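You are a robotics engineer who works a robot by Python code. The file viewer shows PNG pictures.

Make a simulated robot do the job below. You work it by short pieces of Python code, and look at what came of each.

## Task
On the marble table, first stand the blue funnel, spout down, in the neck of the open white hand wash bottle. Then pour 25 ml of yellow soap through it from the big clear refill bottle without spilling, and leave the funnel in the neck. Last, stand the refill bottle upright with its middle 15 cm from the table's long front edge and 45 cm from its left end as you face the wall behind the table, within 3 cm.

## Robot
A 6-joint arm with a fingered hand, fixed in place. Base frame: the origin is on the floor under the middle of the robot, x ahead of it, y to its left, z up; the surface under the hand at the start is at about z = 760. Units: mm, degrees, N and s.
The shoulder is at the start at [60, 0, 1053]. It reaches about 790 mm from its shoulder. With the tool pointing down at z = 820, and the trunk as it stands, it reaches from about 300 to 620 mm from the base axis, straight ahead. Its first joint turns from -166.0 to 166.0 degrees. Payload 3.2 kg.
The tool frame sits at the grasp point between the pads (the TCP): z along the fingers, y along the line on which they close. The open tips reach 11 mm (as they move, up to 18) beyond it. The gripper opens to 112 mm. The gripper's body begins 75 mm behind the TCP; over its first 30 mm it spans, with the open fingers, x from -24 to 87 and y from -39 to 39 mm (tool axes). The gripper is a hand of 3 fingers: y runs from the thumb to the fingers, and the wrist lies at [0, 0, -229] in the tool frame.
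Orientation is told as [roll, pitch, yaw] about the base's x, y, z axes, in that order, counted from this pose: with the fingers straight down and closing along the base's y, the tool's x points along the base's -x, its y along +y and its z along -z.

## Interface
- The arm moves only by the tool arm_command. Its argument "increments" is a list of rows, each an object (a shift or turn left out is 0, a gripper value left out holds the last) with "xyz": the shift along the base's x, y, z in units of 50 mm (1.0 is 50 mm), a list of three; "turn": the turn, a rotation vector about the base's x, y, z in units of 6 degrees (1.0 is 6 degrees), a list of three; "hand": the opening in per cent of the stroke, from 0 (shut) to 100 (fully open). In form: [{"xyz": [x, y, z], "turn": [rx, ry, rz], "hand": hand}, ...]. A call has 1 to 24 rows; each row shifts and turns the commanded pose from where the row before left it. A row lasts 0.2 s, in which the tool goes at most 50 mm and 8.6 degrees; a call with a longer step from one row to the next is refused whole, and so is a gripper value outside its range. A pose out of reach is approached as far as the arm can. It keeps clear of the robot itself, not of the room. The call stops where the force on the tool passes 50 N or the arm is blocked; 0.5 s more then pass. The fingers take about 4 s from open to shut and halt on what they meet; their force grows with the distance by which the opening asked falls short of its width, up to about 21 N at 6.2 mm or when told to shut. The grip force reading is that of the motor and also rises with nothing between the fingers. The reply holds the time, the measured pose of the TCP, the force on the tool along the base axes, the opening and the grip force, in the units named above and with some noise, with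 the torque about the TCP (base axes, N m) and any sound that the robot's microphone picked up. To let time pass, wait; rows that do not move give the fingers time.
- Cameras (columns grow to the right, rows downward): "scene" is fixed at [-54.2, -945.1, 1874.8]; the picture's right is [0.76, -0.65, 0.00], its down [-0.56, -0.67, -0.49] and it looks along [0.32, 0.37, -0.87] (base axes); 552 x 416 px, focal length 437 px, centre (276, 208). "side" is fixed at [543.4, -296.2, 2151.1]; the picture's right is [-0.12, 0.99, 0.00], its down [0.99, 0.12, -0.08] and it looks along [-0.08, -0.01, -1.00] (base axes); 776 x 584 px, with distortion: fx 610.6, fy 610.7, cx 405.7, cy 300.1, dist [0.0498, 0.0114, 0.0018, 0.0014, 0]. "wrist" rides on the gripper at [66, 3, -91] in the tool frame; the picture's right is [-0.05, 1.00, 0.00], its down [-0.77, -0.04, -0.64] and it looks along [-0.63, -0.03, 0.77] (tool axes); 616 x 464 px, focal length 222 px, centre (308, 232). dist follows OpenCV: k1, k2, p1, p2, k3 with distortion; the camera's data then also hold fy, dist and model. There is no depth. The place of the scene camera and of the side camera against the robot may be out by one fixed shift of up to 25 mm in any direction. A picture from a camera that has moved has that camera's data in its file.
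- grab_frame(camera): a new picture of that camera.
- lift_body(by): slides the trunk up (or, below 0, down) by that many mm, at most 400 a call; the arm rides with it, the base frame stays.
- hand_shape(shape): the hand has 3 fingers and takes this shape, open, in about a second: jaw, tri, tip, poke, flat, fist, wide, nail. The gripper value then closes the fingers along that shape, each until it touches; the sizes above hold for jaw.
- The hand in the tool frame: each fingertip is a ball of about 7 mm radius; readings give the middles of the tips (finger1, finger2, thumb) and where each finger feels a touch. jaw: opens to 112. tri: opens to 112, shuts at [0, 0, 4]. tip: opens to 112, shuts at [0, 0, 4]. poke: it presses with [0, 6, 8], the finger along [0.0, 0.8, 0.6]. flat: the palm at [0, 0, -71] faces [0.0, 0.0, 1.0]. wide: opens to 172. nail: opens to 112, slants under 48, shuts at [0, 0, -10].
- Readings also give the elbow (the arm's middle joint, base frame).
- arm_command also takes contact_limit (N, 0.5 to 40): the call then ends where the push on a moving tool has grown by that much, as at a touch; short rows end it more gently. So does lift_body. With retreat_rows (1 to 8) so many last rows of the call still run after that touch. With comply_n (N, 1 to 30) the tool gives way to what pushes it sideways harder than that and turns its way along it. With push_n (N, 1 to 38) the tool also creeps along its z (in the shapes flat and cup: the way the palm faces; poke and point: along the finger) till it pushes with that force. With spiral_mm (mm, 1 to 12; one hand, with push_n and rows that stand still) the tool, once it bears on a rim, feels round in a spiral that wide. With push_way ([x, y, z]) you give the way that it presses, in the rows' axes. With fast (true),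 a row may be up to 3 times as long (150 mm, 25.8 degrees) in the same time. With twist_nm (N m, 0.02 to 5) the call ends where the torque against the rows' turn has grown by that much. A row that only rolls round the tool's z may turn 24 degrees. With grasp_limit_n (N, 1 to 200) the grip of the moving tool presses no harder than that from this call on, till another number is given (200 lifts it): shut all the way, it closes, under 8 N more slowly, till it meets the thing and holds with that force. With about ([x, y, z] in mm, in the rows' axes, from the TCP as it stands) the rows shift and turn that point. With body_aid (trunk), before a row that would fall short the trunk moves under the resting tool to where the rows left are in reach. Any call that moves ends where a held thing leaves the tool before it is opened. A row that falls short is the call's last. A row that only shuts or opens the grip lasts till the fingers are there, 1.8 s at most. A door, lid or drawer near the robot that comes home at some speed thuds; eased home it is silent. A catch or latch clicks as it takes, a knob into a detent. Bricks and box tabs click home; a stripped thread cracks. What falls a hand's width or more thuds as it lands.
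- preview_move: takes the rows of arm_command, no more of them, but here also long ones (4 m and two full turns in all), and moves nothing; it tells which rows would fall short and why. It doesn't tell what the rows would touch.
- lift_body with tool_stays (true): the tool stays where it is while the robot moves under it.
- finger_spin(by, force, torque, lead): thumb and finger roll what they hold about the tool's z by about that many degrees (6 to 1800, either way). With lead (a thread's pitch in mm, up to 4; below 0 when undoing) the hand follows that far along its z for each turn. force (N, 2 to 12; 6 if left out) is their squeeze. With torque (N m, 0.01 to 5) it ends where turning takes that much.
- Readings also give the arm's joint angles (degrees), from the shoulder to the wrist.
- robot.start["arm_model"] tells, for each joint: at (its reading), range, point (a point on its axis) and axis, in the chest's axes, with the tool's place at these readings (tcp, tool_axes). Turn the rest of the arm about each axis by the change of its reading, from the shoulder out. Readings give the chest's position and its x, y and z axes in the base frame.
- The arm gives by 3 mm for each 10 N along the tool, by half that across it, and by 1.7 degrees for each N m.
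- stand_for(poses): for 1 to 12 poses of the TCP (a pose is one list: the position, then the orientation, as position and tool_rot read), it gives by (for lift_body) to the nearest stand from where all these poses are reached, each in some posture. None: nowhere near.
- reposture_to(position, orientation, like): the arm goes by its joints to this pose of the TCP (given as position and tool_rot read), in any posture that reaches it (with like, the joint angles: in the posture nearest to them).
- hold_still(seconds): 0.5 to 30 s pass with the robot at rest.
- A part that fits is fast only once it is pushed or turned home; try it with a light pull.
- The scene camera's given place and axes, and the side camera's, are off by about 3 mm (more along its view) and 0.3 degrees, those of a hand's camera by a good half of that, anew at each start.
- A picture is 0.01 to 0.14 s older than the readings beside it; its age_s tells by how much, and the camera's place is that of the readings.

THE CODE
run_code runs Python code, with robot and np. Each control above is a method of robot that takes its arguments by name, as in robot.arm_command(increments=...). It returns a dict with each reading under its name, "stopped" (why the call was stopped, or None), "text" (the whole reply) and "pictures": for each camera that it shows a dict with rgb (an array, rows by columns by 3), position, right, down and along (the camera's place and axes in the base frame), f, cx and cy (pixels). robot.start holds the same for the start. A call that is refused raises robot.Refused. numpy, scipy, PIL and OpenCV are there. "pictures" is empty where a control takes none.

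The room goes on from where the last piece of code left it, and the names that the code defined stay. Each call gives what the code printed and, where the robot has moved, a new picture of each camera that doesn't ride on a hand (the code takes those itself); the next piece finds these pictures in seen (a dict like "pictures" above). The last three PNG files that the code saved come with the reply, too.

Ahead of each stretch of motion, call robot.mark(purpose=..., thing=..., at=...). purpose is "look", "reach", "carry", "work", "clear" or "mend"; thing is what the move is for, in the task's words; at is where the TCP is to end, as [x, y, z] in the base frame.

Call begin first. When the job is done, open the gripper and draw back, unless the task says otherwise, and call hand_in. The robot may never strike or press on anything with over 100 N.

Request:
begin()

```text
The code runs in /workdir/runs/start0.
time_s: 0.0
position: [170.4, -221.2, 1209.8]
tool_rot: [0.0, -0.1, 0.0]
wrist_force: [-0.3, -0.1, -1.2]
wrist_torque: [-0.01, -0.02, -0.02]
opening: 112.0
grip_force: 0.1
shape: jaw
fingertips: [[10.3, 62.1, 5.2], [-9.9, 62.0, 4.8], [0.0, -62.9, 4.7]]
joint angles: [63.5, -6.8, 0.0, 85.0, -45.3, 127.3, 161.2]
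elbow: [59.3, 1.6, 1351.0]
trunk travel left (down, up): [-536.0, 54.0]
chest position: [-1.0, 0.0, 1052.9]
chest axes: [[1.0, 0.0002, 0.0001], [-0.0002, 1.0, 0.0], [-0.0001, 0.0, 1.0]]
at 0 s; pictures: scene, side
```

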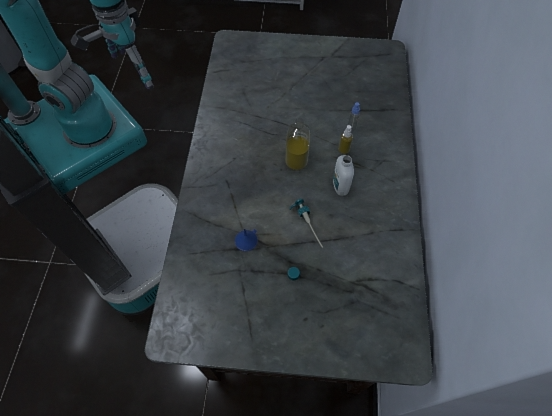

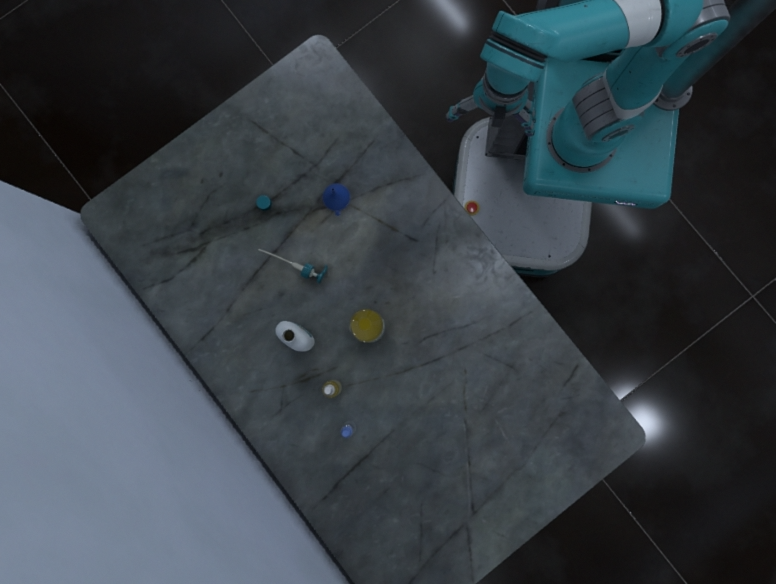

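```python
import cv2, json
from PIL import Image
s=robot.start
for k,v in s.items():
    if k not in('pictures',): print(k, v)
for c,p in s['pictures'].items():
    print(c,{k:v for k,v in p.items() if k!='rgb'})
def crop(p,box,sc,name,gain=1.0):
    im=p['rgb'] if isinstance(p,dict) else p
    x0,y0,x1,y1=box
    a=im[y0:y1,x0:x1].astype(np.float32)*gain
    a=cv2.resize(a,None,fx=sc,fy=sc,interpolation=cv2.INTER_CUBIC)
    Image.fromarray(np.clip(a,0,255).astype(np.uint8)).save(name)
crop(s['pictures']['scene'],(220,90,380,290),6,'a.png',1.7)
crop(s['pictures']['side'],(240,170,410,450),4,'b.png',1.7)
w=robot.grab_frame(camera='wrist')
print(w.keys())
w=w['pictures']['wrist']
print({k:v for k,v in w.items() if k!='rgb'})
Image.fromarray(w['rgb']).save('c.png')
```

```text
stopped None
text time_s: 0.0
position: [170.4, -221.2, 1209.8]
tool_rot: [0.0, -0.1, 0.0]
wrist_force: [-0.3, -0.1, -1.2]
wrist_torque: [-0.01, -0.02, -0.02]
opening: 112.0
grip_force: 0.1
shape: jaw
fingertips: [[10.3, 62.1, 5.2], [-9.9, 62.0, 4.8], [0.0, -62.9, 4.7]]
joint angles: [63.5, -6.8, 0.0, 85.0, -45.3, 127.3, 161.2]
elbow: [59.3, 1.6, 1351.0]
trunk travel left (down, up): [-536.0, 54.0]
chest position: [-1.0, 0.0, 1052.9]
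chest axes: [[1.0, 0.0002, 0.0001], [-0.0002, 1.0, 0.0], [-0.0001, 0.0, 1.0]]
time_s 0.0
position [170.4, -221.2, 1209.8]
tool_rot [0.0, -0.1, 0.0]
wrist_force [-0.3, -0.1, -1.2]
wrist_torque [-0.01, -0.02, -0.02]
opening 112.0
grip_force 0.1
shape jaw
fingertips [[10.3, 62.1, 5.2], [-9.9, 62.0, 4.8], [0.0, -62.9, 4.7]]
joint angles [63.5, -6.8, 0.0, 85.0, -45.3, 127.3, 161.2]
elbow [59.3, 1.6, 1351.0]
trunk travel left (down, up) [-536.0, 54.0]
chest position [-1.0, 0.0, 1052.9]
chest axes [[1.0, 0.0002, 0.0001], [-0.0002, 1.0, 0.0], [-0.0001, 0.0, 1.0]]
arm_model {'at': [63.49, -6.81, 0.0, 84.96, -45.27, 127.34, 161.23], 'range': [[-164.0, 164.0], [-84.0, 118.0], [0.0, 0.0], [2.0, 147.0], [-164.0, 164.0], [-164.0, 164.0], [-172.0, 172.0]], 'point': [[60.1, 0.0, -152.2], [60.1, 0.0, 0.1], [55.4, 9.4, 88.2], [59.4, 1.2, 297.8], [92.9, -65.7, 348.1], [170.5, -221.3, 384.6], [170.5, -221.3, 314.6]], 'axis': [[-0.0001, 0.0, -1.0], [0.8948, 0.4464, 0.0], [0.0, 0.0, 0.0], [0.8948, 0.4464, 0.0], [0.4369, -0.8758, 0.2054], [0.8202, -0.279, -0.4994], [0.0009, -0.0004, -1.0]], 'slides': [False, False, False, False, False, False, False], 'tcp': [170.7, -221.4, 155.9], 'tool_axes': [[-1.0, 0.0003, -0.0009], [0.0003, 1.0, -0.0004], [0.0009, -0.0004, -1.0]]}
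scene {'position': array([ -54.2, -945.1, 1874.8]), 'right': array([ 0.7634, -0.6459,  0.    ]), 'down': array([-0.5636, -0.6661, -0.4886]), 'along': array([ 0.3156,  0.373 , -0.8725]), 'f': 436.8, 'cx': 276.0, 'cy': 208.0, 'age_s': 0.051}
wrist {'position': array([ 103. , -217.8, 1299.9]), 'right': array([ 0.0472,  0.9989, -0.0017]), 'down': array([ 0.771 , -0.0354,  0.6357]), 'along': array([ 0.635 , -0.0313, -0.7719]), 'f': 221.6, 'cx': 308.0, 'cy': 232.0, 'age_s': 0.043}
side {'position': array([ 543.4, -296.2, 2151.1]), 'right': array([-0.1197,  0.9928,  0.    ]), 'down': array([ 0.9894,  0.1193, -0.0826]), 'along': array([-0.082 , -0.0099, -0.9966]), 'f': 610.6, 'cx': 405.7, 'cy': 300.1, 'fy': 610.7, 'dist': array([0.0498, 0.0114, 0.0018, 0.0014, 0.    ]), 'model': 'radial', 'age_s': 0.086}
dict_keys(['stopped', 'text', 'taken', 'pictures'])
{'position': array([ 103. , -217.8, 1299.9]), 'right': array([ 0.0472,  0.9989, -0.0017]), 'down': array([ 0.771 , -0.0354,  0.6357]), 'along': array([ 0.635 , -0.0313, -0.7719]), 'f': 221.6, 'cx': 308.0, 'cy': 232.0, 'age_s': 0.043}
at 0 s; pictures: a.png, b.png, c.png
```

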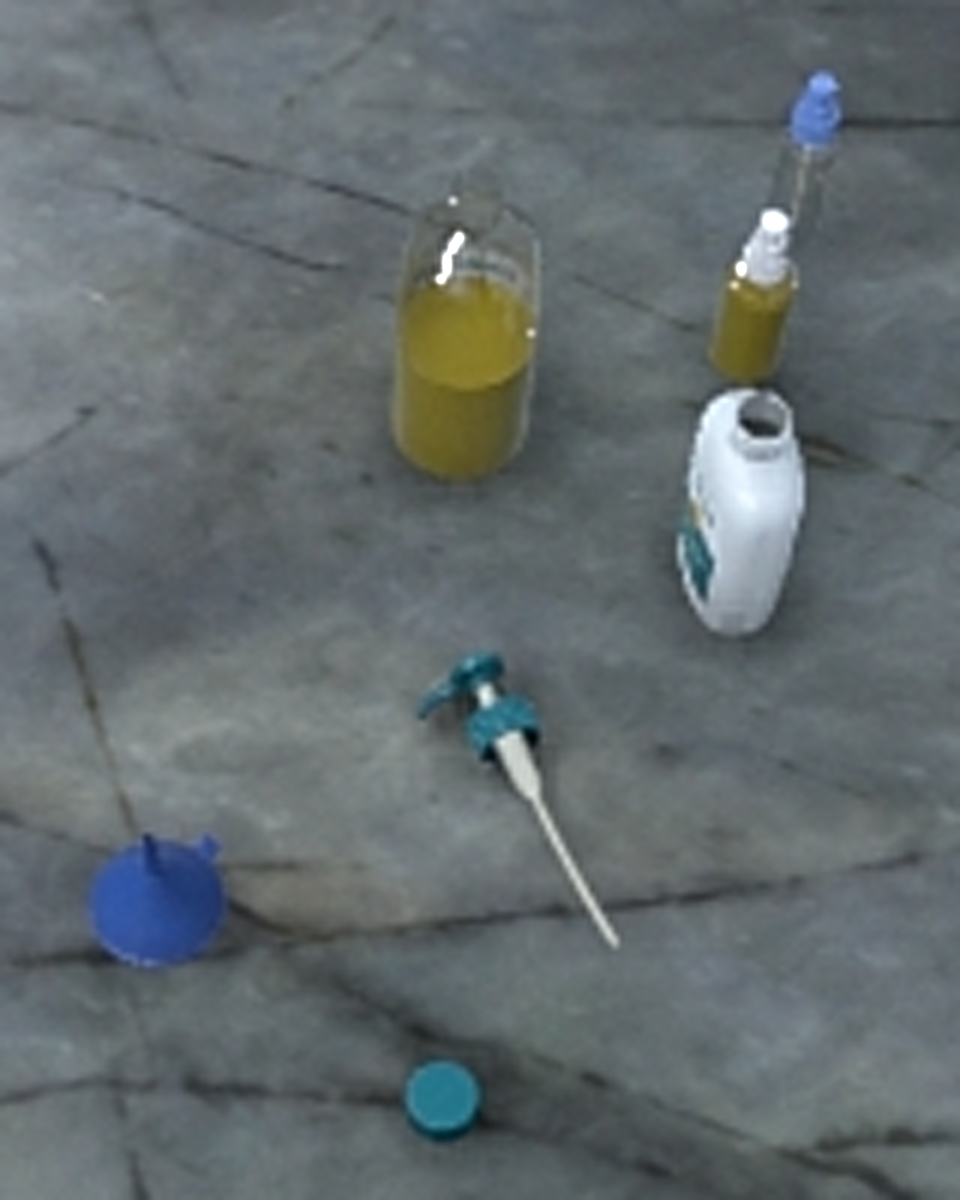

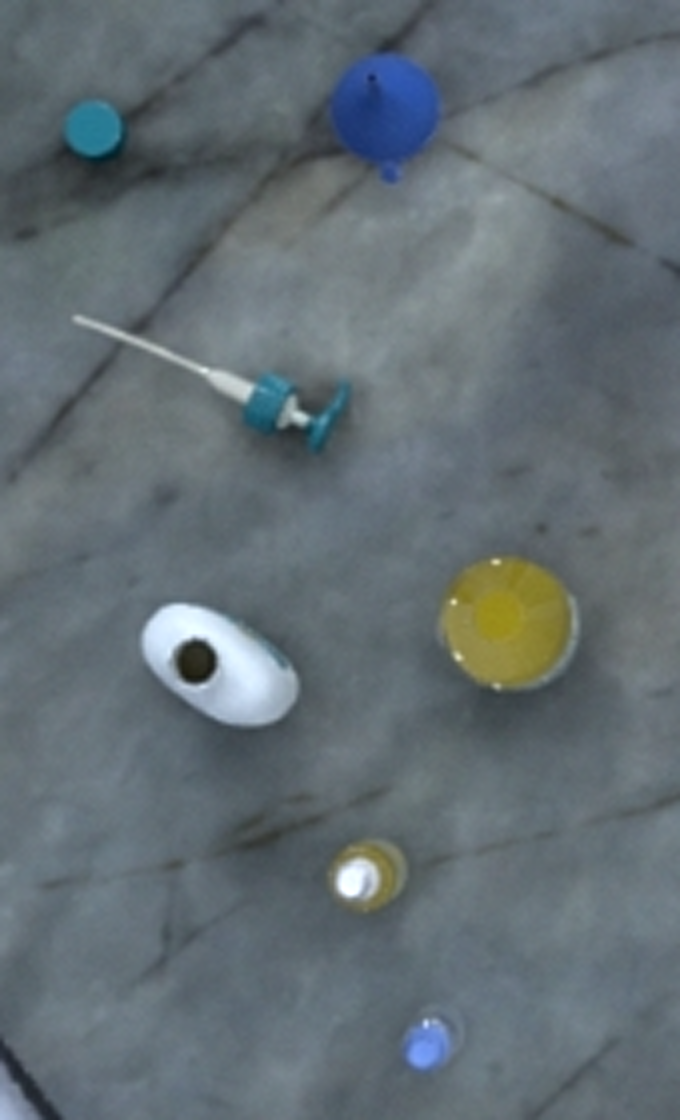

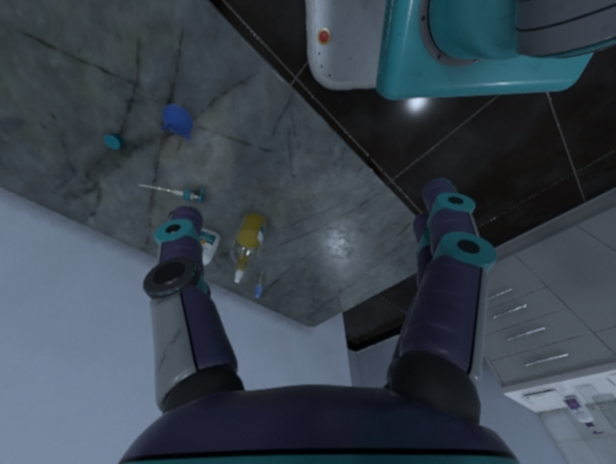

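```python
def avg(cam,n=8):
    ps=[robot.grab_frame(camera=cam)['pictures'][cam] for i in range(n)]
    p=dict(ps[-1]); p['rgb']=np.mean([q['rgb'].astype(np.float32) for q in ps],0)
    return p
S0=avg('scene',12); T0=avg('side',12); W0=avg('wrist',12)
def KD(p):
    K=np.array([[p['f'],0,p['cx']],[0,p.get('fy',p['f']),p['cy']],[0,0,1.]])
    D=np.array(p.get('dist',np.zeros(5)),float)
    return K,D
def ray(p,u,v):
    K,D=KD(p)
    x,y=cv2.undistortPoints(np.array([[[u,v]]],float),K,D)[0,0]
    d=p['right']*x+p['down']*y+p['along']
    return np.array(p['position'],float),d/np.linalg.norm(d)
def proj(p,X):
    X=np.atleast_2d(np.array(X,float))-p['position']
    c=np.stack([X@p['right'],X@p['down'],X@p['along']],1)
    K,D=KD(p)
    return cv2.projectPoints(c,np.zeros(3),np.zeros(3),K,D)[0][:,0]
def onz(p,u,v,z):
    o,d=ray(p,u,v); return o+d*(z-o[2])/d[2]
def tri(*obs):
    A=np.zeros((3,3));b=np.zeros(3);R=[]
    for p,u,v in obs:
        o,d=ray(p,u,v);M=np.eye(3)-np.outer(d,d);A+=M;b+=M@o;R.append((o,M))
    X=np.linalg.solve(A,b)
    return X.round(1),[round(float(np.linalg.norm(M@(X-o))),1) for o,M in R]
def gcrop(p,box,sc,name=None,gain=1.6,step=10,pts=None):
    im=p['rgb']; x0,y0,x1,y1=box
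    a=cv2.resize(im[y0:y1,x0:x1].astype(np.float32)*gain,None,fx=sc,fy=sc,interpolation=cv2.INTER_CUBIC)
    a=np.ascontiguousarray(np.clip(a,0,255).astype(np.uint8))
    if step:
      for x in range((x0//step+1)*step,x1,step):
        X=int((x-x0+.5)*sc); cv2.line(a,(X,0),(X,8),(255,255,0),1); cv2.putText(a,str(x),(X-12,20),0,.35,(255,255,0),1)
      for y in range((y0//step+1)*step,y1,step):
        Y=int((y-y0+.5)*sc); cv2.line(a,(0,Y),(8,Y),(255,255,0),1); cv2.putText(a,str(y),(10,Y+4),0,.35,(255,255,0),1)
    if pts is not None:
        for u,v in pts:
            if abs(u)<5000 and abs(v)<5000: cv2.circle(a,(int(round((u-x0+.5)*sc-.5)),int(round((v-y0+.5)*sc-.5))),1,(255,0,0),-1)
    if name: Image.fromarray(a).save(name)
    return a
gcrop(S0,(275,110,365,200),11,'a.png',1.9)
a=gcrop(S0,(225,220,270,260),14); b=gcrop(T0,(315,178,360,218),14)
Image.fromarray(np.hstack([a,b])).save('b.png')
gcrop(T0,(270,300,395,360),10,'c.png')
```

```text
at 0 s; pictures: a.png, b.png, c.png
```

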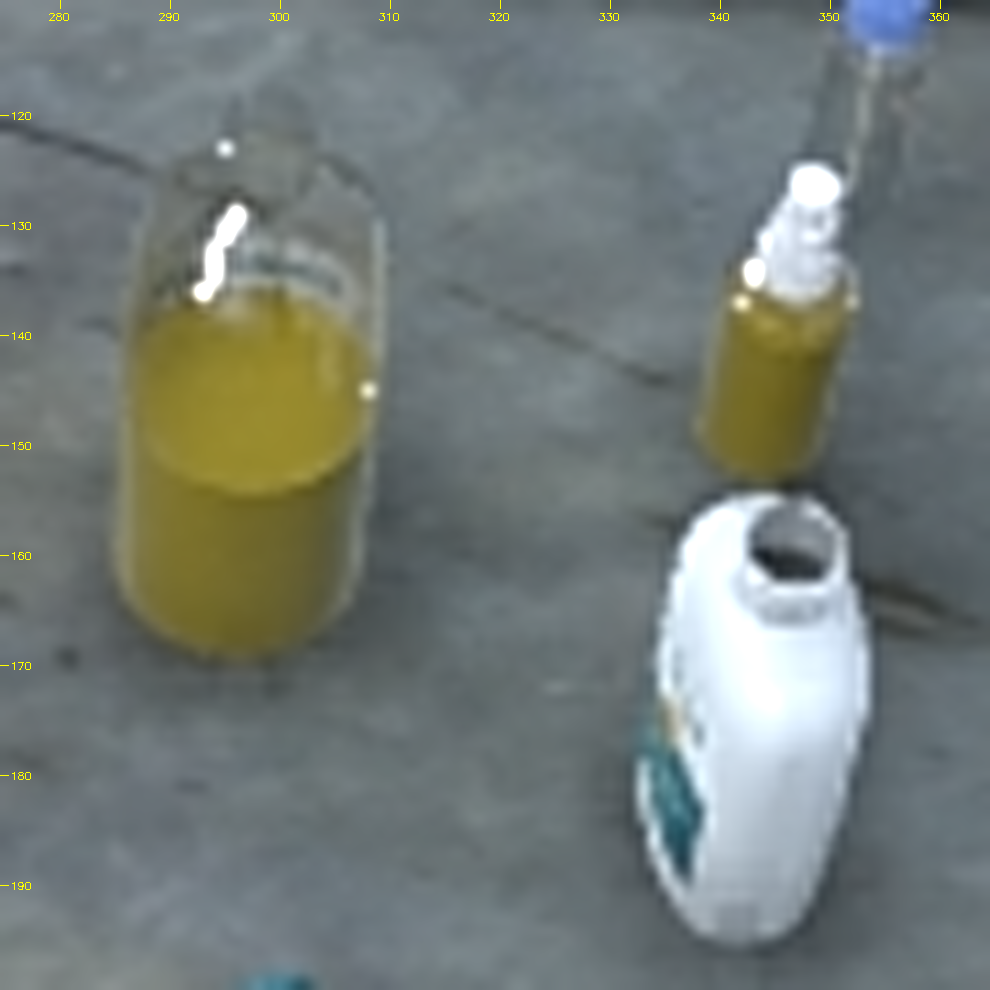

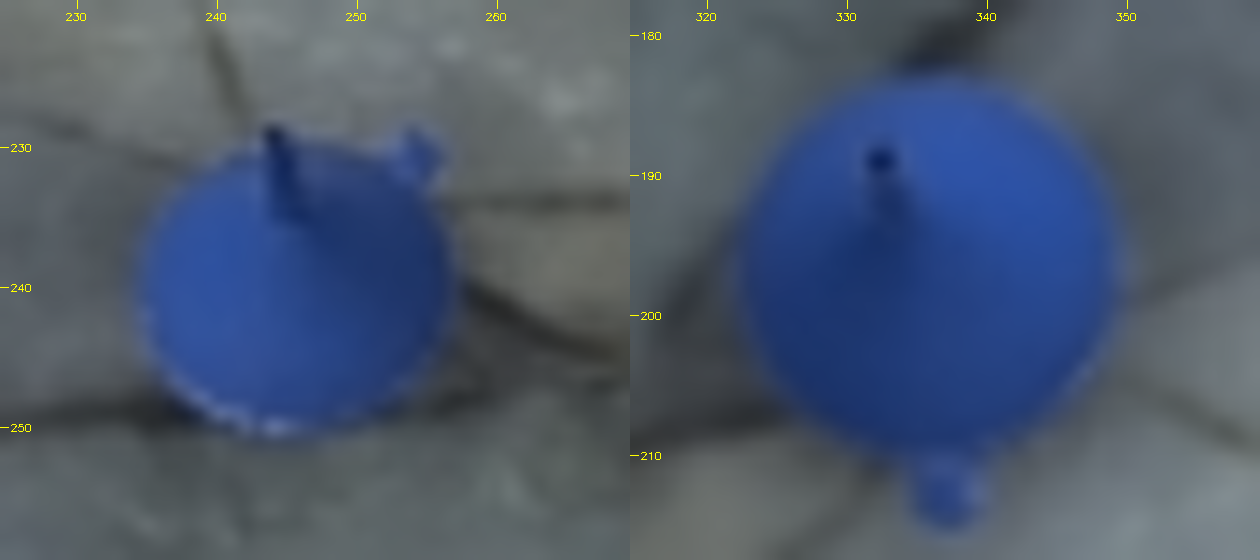

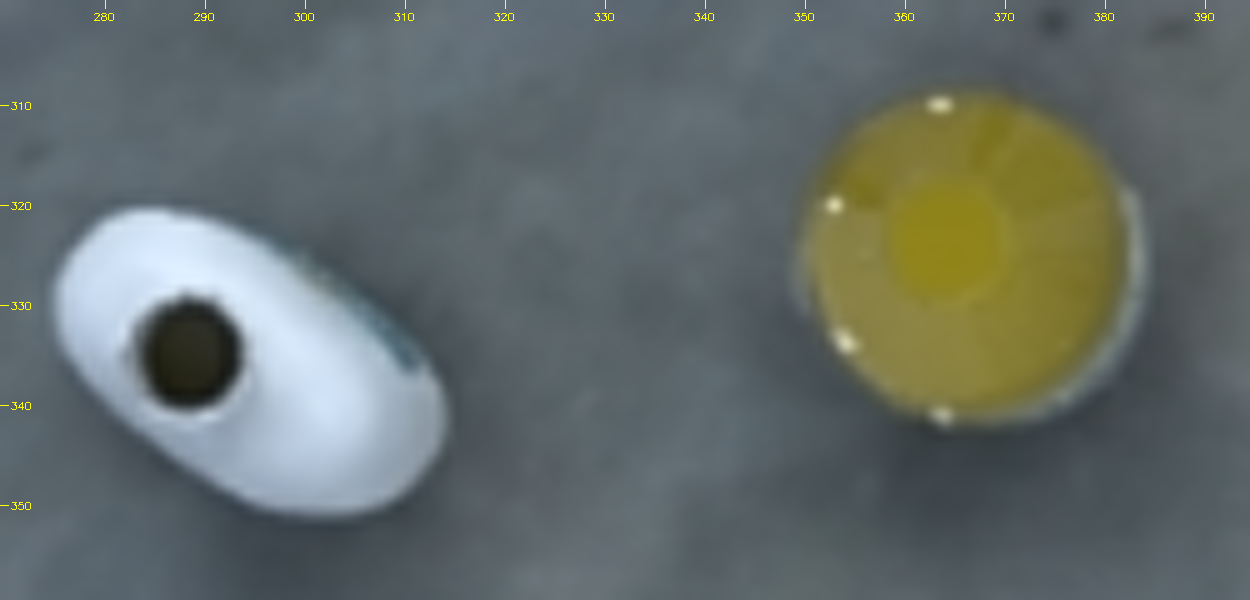

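```python
print('spout',tri((S0,244,229),(T0,332.3,189)))
print('funnel base',tri((S0,245.5,240.3),(T0,336,196.6)))
print('tab',tri((S0,254.3,230.6),(T0,337,212.8)))
print('white neck',tri((S0,346.8,158.7),(T0,287.3,334.8)))
print('refill neck',tri((S0,299.3,121),(T0,363.7,323.7)))
print('refill liq',tri((S0,297.4,145),(T0,366.3,325)))
print('cap',tri((S0,293.3,272.5),(T0,263,201.8)))
print('tube end',tri((S0,322.3,247),(T0,258.3,249.3)))
gcrop(W0,(90,90,290,310),5,'a.png',2.2)
gcrop(S0,(130,15,450,400),3,'b.png',1.9,20)
gcrop(T0,(60,20,670,584),2,'c.png',1.6,20)
```

```text
spout (array([ 213.6, -497.5,  842.3]), [0.2, 0.2])
funnel base (array([ 212.9, -497.6,  773.1]), [0.5, 0.5])
tab (array([ 250.2, -490.3,  773.9]), [0.5, 0.5])
white neck (array([ 540.2, -538.9,  908.6]), [0.3, 0.3])
refill neck (array([ 501.5, -384.9,  954.3]), [0.9, 0.9])
refill liq (array([ 499.7, -386.4,  851.1]), [0.6, 0.6])
cap (array([ 248. , -658. ,  786.6]), [0.4, 0.4])
tube end (array([ 356.9, -653.7,  786.2]), [0.3, 0.3])
at 0 s; pictures: a.png, b.png, c.png
```

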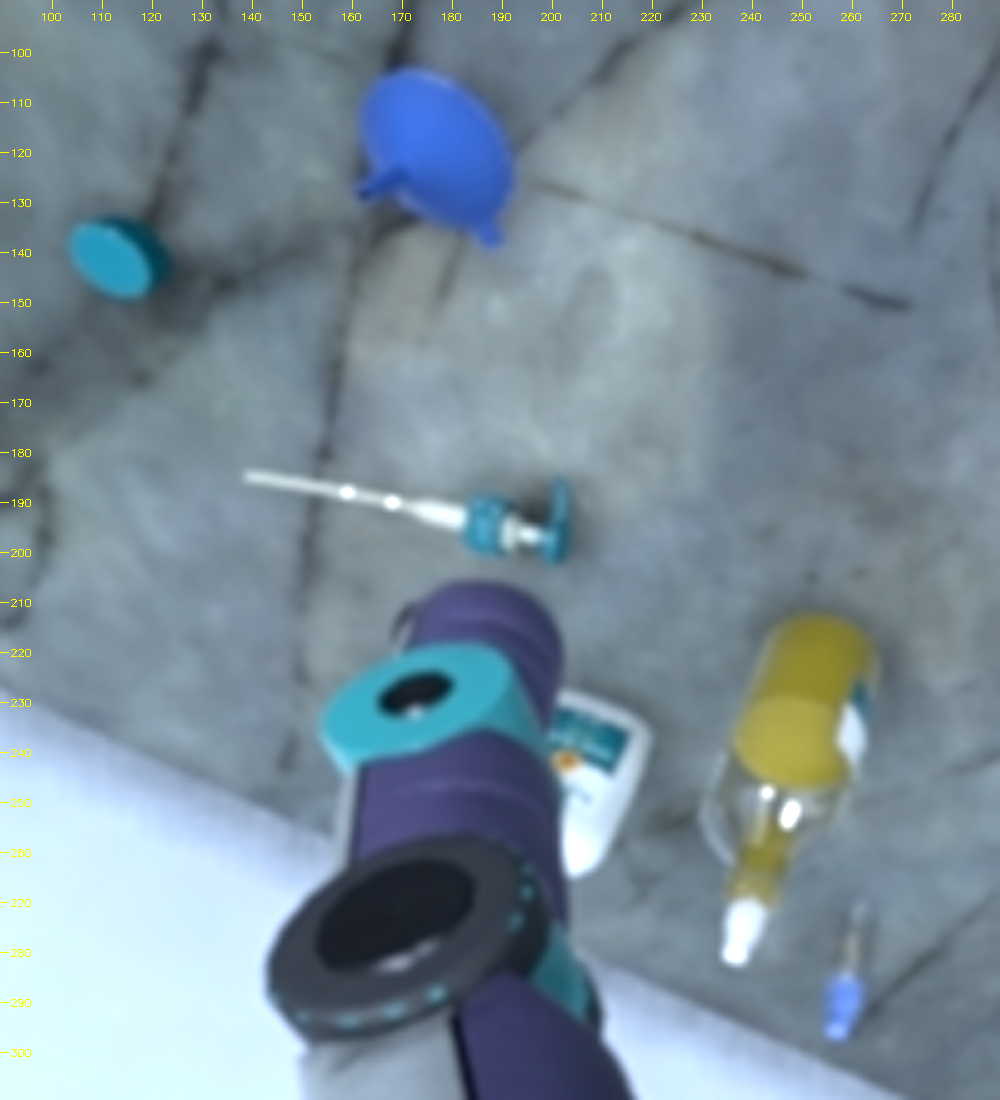

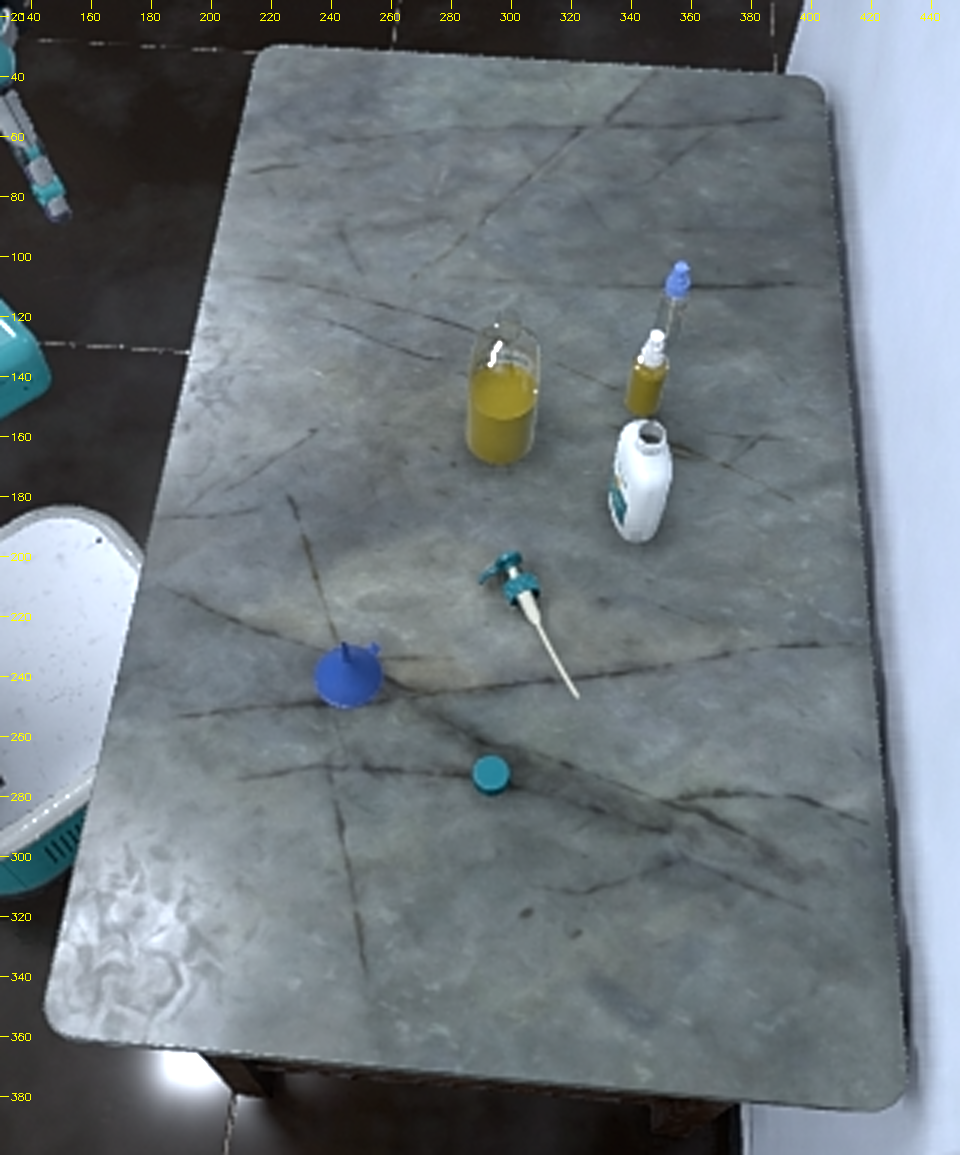

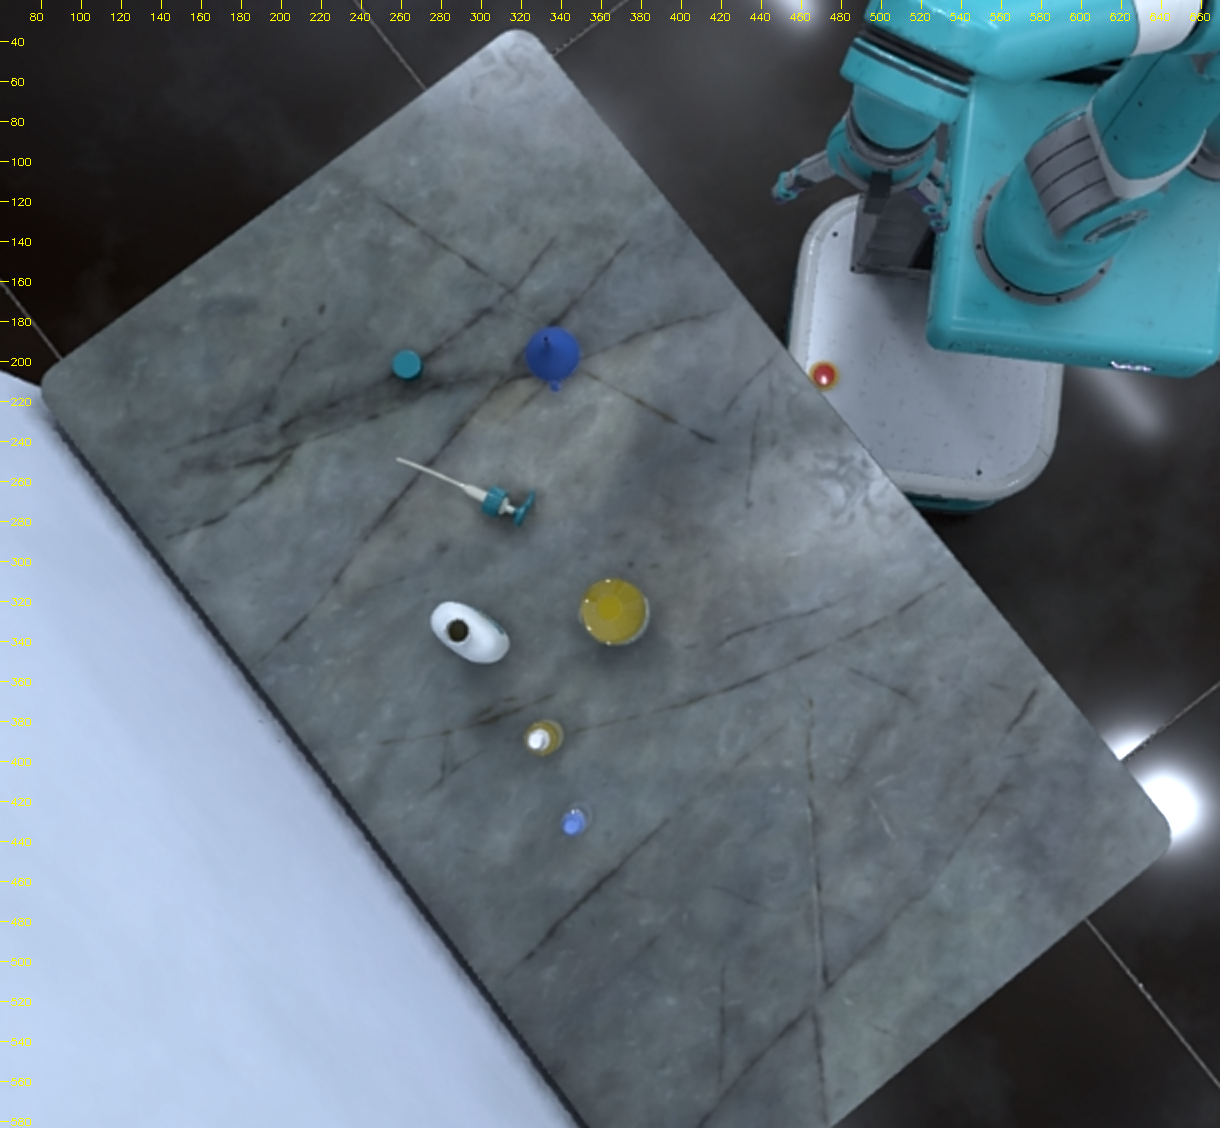

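```python
from scipy.optimize import least_squares
from scipy.spatial.transform import Rotation as Rot
pts=[([213.6,-497.5,842.3],(161.8,127.7)),([250.2,-490.3,773.9],(187.4,136.3)),([248,-658,786.6],(112,141.2)),([356.9,-653.7,786.2],(138.6,184.7)),([499.7,-386.4,851.1],(248,238)),([212.9,-497.6,773.1],(177.3,119.7))]
print('blue top',tri((S0,357,104.3),(T0,346.2,432.2)))
print('white top',tri((S0,348.7,126.5),(T0,327.7,389.6)))
pts+= [(tri((S0,357,104.3),(T0,346.2,432.2))[0],(256.8,296)),(tri((S0,348.7,126.5),(T0,327.7,389.6))[0],(236.7,280.5))]
P=np.array([p for p,_ in pts]);U=np.array([u for _,u in pts])
r=least_squares(lambda d:(proj(W0,P+d)-U).ravel(),np.zeros(3)); print(r.x,r.fun.round(1))
def RT(r):
    return Rot.from_euler('xyz',r['tool_rot'],degrees=True).as_matrix()@np.diag([-1,1,-1.]),np.array(r['position'],float)
R,t=RT(s)
tips=np.array(s['fingertips'])@R.T+t
print(tips,proj(S0,tips-r.x),proj(T0,tips-r.x))
a=gcrop(S0,(60,0,170,100),6,pts=proj(S0,tips-r.x),gain=2.2);b=gcrop(T0,(435,60,545,160),6,pts=proj(T0,tips-r.x),gain=2.2)
Image.fromarray(np.hstack([a,b])).save('a.png')
# ortho images
def ortho(p,z,box,res,sh=np.zeros(3)):
    x0,x1,y0,y1=box
    xs=np.arange(x0,x1,res);ys=np.arange(y0,y1,res)
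    X,Y=np.meshgrid(xs,ys,indexing='ij')
    uv=proj(p,np.stack([X.ravel(),Y.ravel(),np.full(X.size,z)],1)-sh).astype(np.float32)
    return cv2.remap(p['rgb'].astype(np.float32),uv[:,0].reshape(X.shape),uv[:,1].reshape(X.shape),cv2.INTER_CUBIC)
box=(-200,1150,-1100,220)
o=[ortho(S0,772,box,2),ortho(T0,772,box,2),ortho(W0,772,box,2,-r.x)]
Image.fromarray(np.clip(np.hstack(o)*1.8,0,255).astype(np.uint8)).save('b.png')
```

```text
blue top (array([ 725. , -399.6,  874.6]), [2.6, 2.6])
white top (array([ 642.7, -447.4,  879.1]), [1.5, 1.5])
[ -5.27018679 -14.38336135  -7.12447939] [-0.6  0.4 -0.5  0.5 -0.1 -0.1  0.6 -0.4  0.2  0.7 -0.1 -0.5  0.9 -1.1
  0.1  0.1]
[[ 160.1090914  -159.1        1204.58203104]
 [ 180.3083625  -159.2        1205.01728606]
 [ 170.40820304 -284.1        1205.10000716]] [[114.76430326  54.35115758]
 [122.87512905  50.02391076]
 [149.81332231  84.2539172 ]] [[530.23642769 123.17515027]
 [528.8222594  135.58061616]
 [450.40773136 120.46039308]]
at 0 s; pictures: a.png, b.png
```

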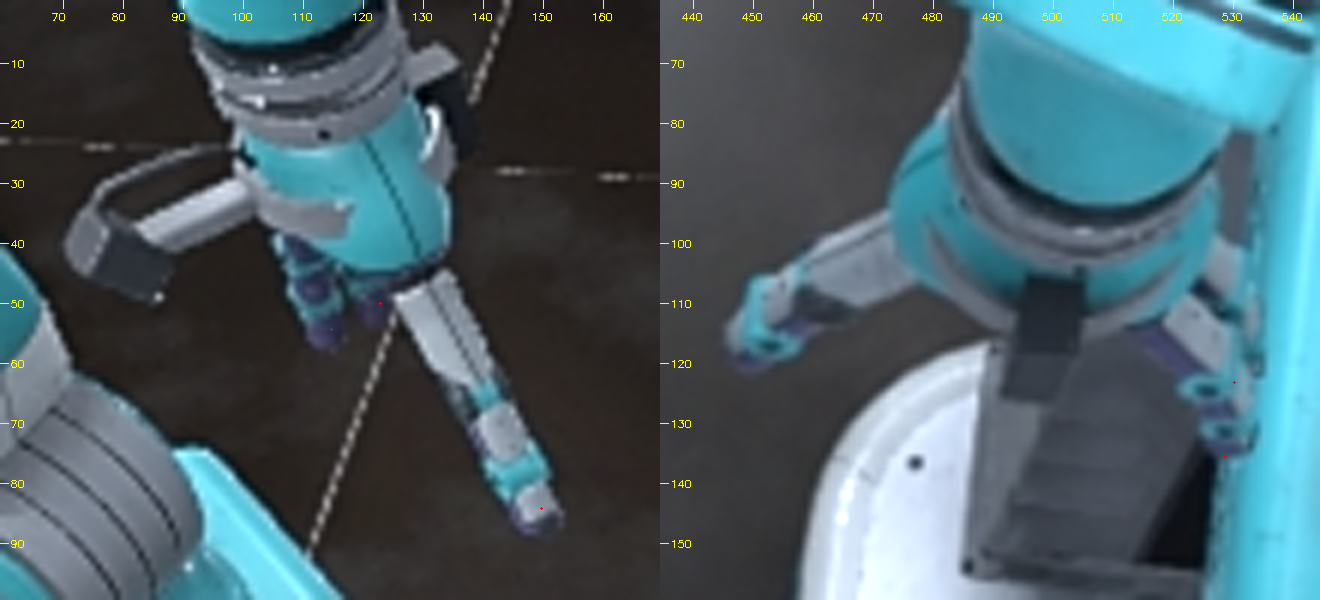

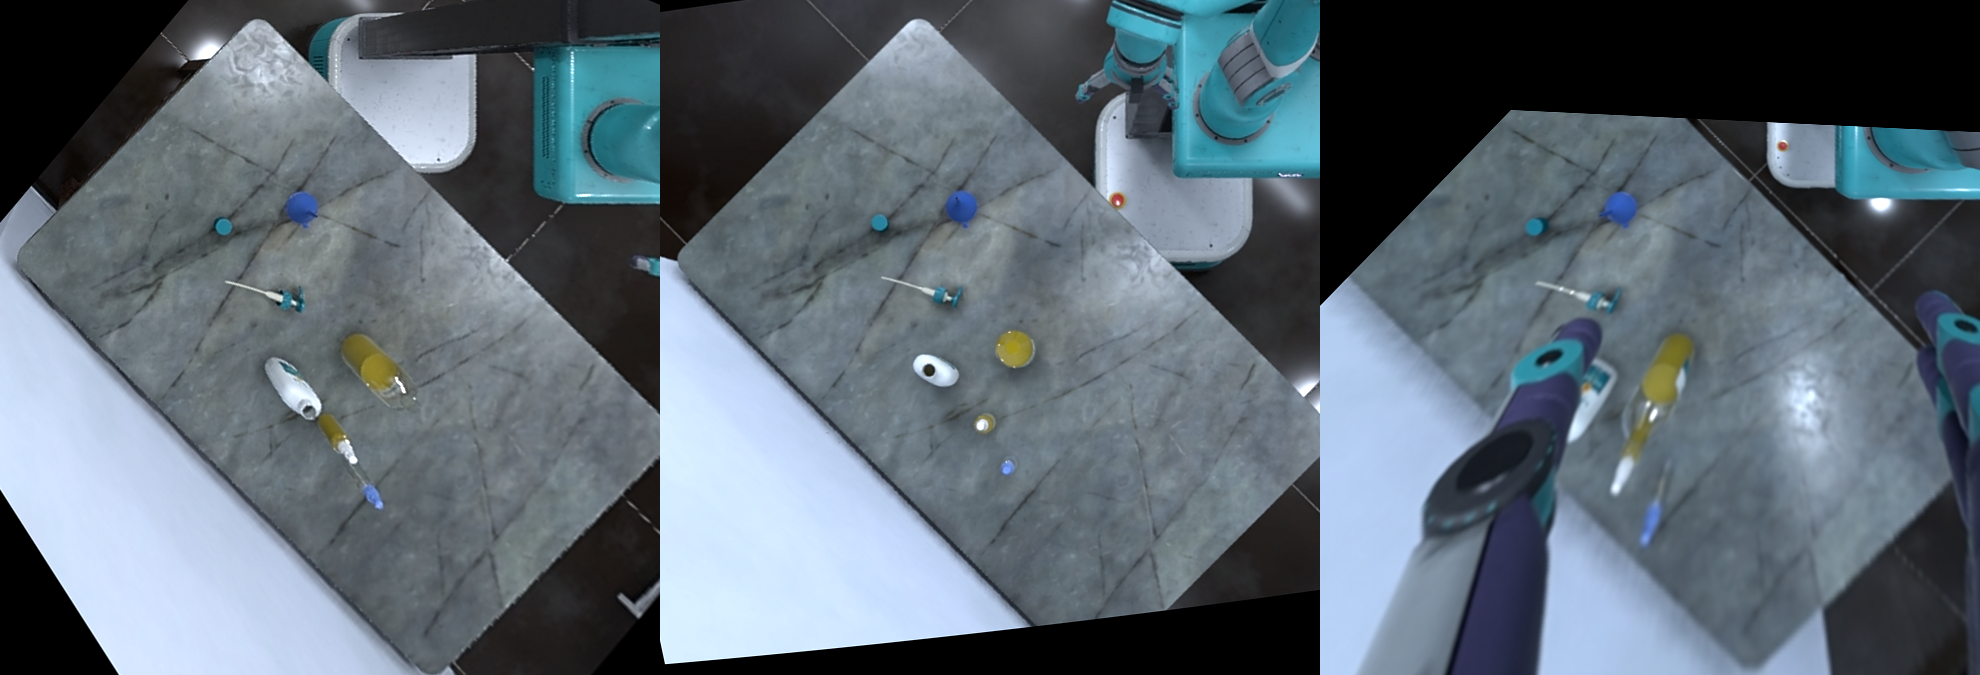

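```python
for i in range(3):
    h=robot.hold_still(seconds=2.0); print(h['wrist_force'],h['wrist_torque'])
print(h['text'])
SH=np.array([-4.5,-13.5,-8.])
# edges in side picture
from scipy.ndimage import map_coordinates,gaussian_filter
def edge(p,a,b,n=25,w=5):
    g=gaussian_filter(p['rgb'].mean(2),0.6);a=np.array(a,float);b=np.array(b,float)
    d=(b-a)/np.linalg.norm(b-a);nn=np.array([-d[1],d[0]]);out=[]
    for t in np.linspace(0,1,n):
        c=a+(b-a)*t;ss=np.arange(-w,w,.1);q=c+ss[:,None]*nn
        v=map_coordinates(g,[q[:,1],q[:,0]],order=3);k=np.argmax(np.abs(np.gradient(v)));out.append(q[k])
    return np.array(out)
def line3(p,E,z=772):
    X=np.array([onz(p,u,v,z) for u,v in E])[:,:2]+SH[:2]
    vx,vy,x0,y0=cv2.fitLine(X.astype(np.float32),cv2.DIST_L1,0,.01,.01).ravel()
    return np.array([x0,y0]),np.array([vx,vy])
for nm,p,f,l,rr in [('side',T0,((345,58),(610,388)),((485,575),(630,461)),((100,191),(295,49))),('scene',S0,((211,45),(148,335)),((230,30.5),(385,39)),((160,361.5),(365,381)))]:
    F=line3(p,edge(p,*f));L=line3(p,edge(p,*l));Rr=line3(p,edge(p,*rr))
    t=np.linalg.solve(np.stack([F[1],-L[1]],1),L[0]-F[0]);C=F[0]+t[0]*F[1]
    t=np.linalg.solve(np.stack([F[1],-Rr[1]],1),Rr[0]-F[0]);C2=F[0]+t[0]*F[1]
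    e=(C2-C)/np.linalg.norm(C2-C);nrm=np.array([-e[1],e[0]])
    print(nm,F,L,'corner',C,C2,np.linalg.norm(C2-C),'n',nrm,'target',C+450*e+150*nrm)
a=gcrop(S0,(0,0,200,220),5,'a.png',gain=2.0);b=gcrop(T0,(430,0,776,230),4,'b.png',gain=1.6)
```

```text
[0.4, -1.0, -0.5] [-0.04, 0.01, 0.0]
[-0.2, -0.1, 0.4] [-0.01, 0.04, 0.0]
[-0.8, -0.5, 0.0] [0.01, 0.01, 0.02]
time_s: 6.0
position: [170.3, -221.2, 1209.8]
tool_rot: [0.0, -0.1, 0.0]
wrist_force: [-0.8, -0.5, 0.0]
mean force: [-0.16, -0.02, 0.02]
wrist_torque: [0.01, 0.01, 0.02]
opening: 112.0
grip_force: 0.1
shape: jaw
fingertips: [[10.3, 62.1, 5.2], [-9.9, 62.0, 4.8], [0.0, -62.9, 4.7]]
joint angles: [63.5, -6.8, 0.0, 85.0, -45.3, 127.3, 161.2]
elbow: [59.3, 1.6, 1351.0]
trunk travel left (down, up): [-536.0, 54.0]
chest position: [-1.0, 0.0, 1052.9]
chest axes: [[1.0, 0.0, 0.0001], [0.0, 1.0, 0.0], [-0.0001, 0.0, 1.0]]
side (array([ 145.23882, -270.1079 ], dtype=float32), array([0.70627713, 0.70793545], dtype=float32)) (array([884.52325 ,  28.507132], dtype=float32), array([ 0.7080279, -0.7061845], dtype=float32)) corner [663.29236 249.16199] [-181.08147 -597.19434] 1195.5276 n [ 0.7079354 -0.7062772] target [ 451.65793 -175.35052]
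scene (array([  -2.2170482, -420.74686  ], dtype=float32), array([0.7070234 , 0.70719016], dtype=float32)) (array([1036.1194, -124.3346], dtype=float32), array([ 0.7052925, -0.7089164], dtype=float32)) corner [666.0293  247.65707] [-179.53737 -598.109  ] 1195.9529 n [ 0.70719016 -0.7070234 ] target [ 453.9473  -176.63199]
at 6 s; pictures: scene, side, a.png, b.png
```

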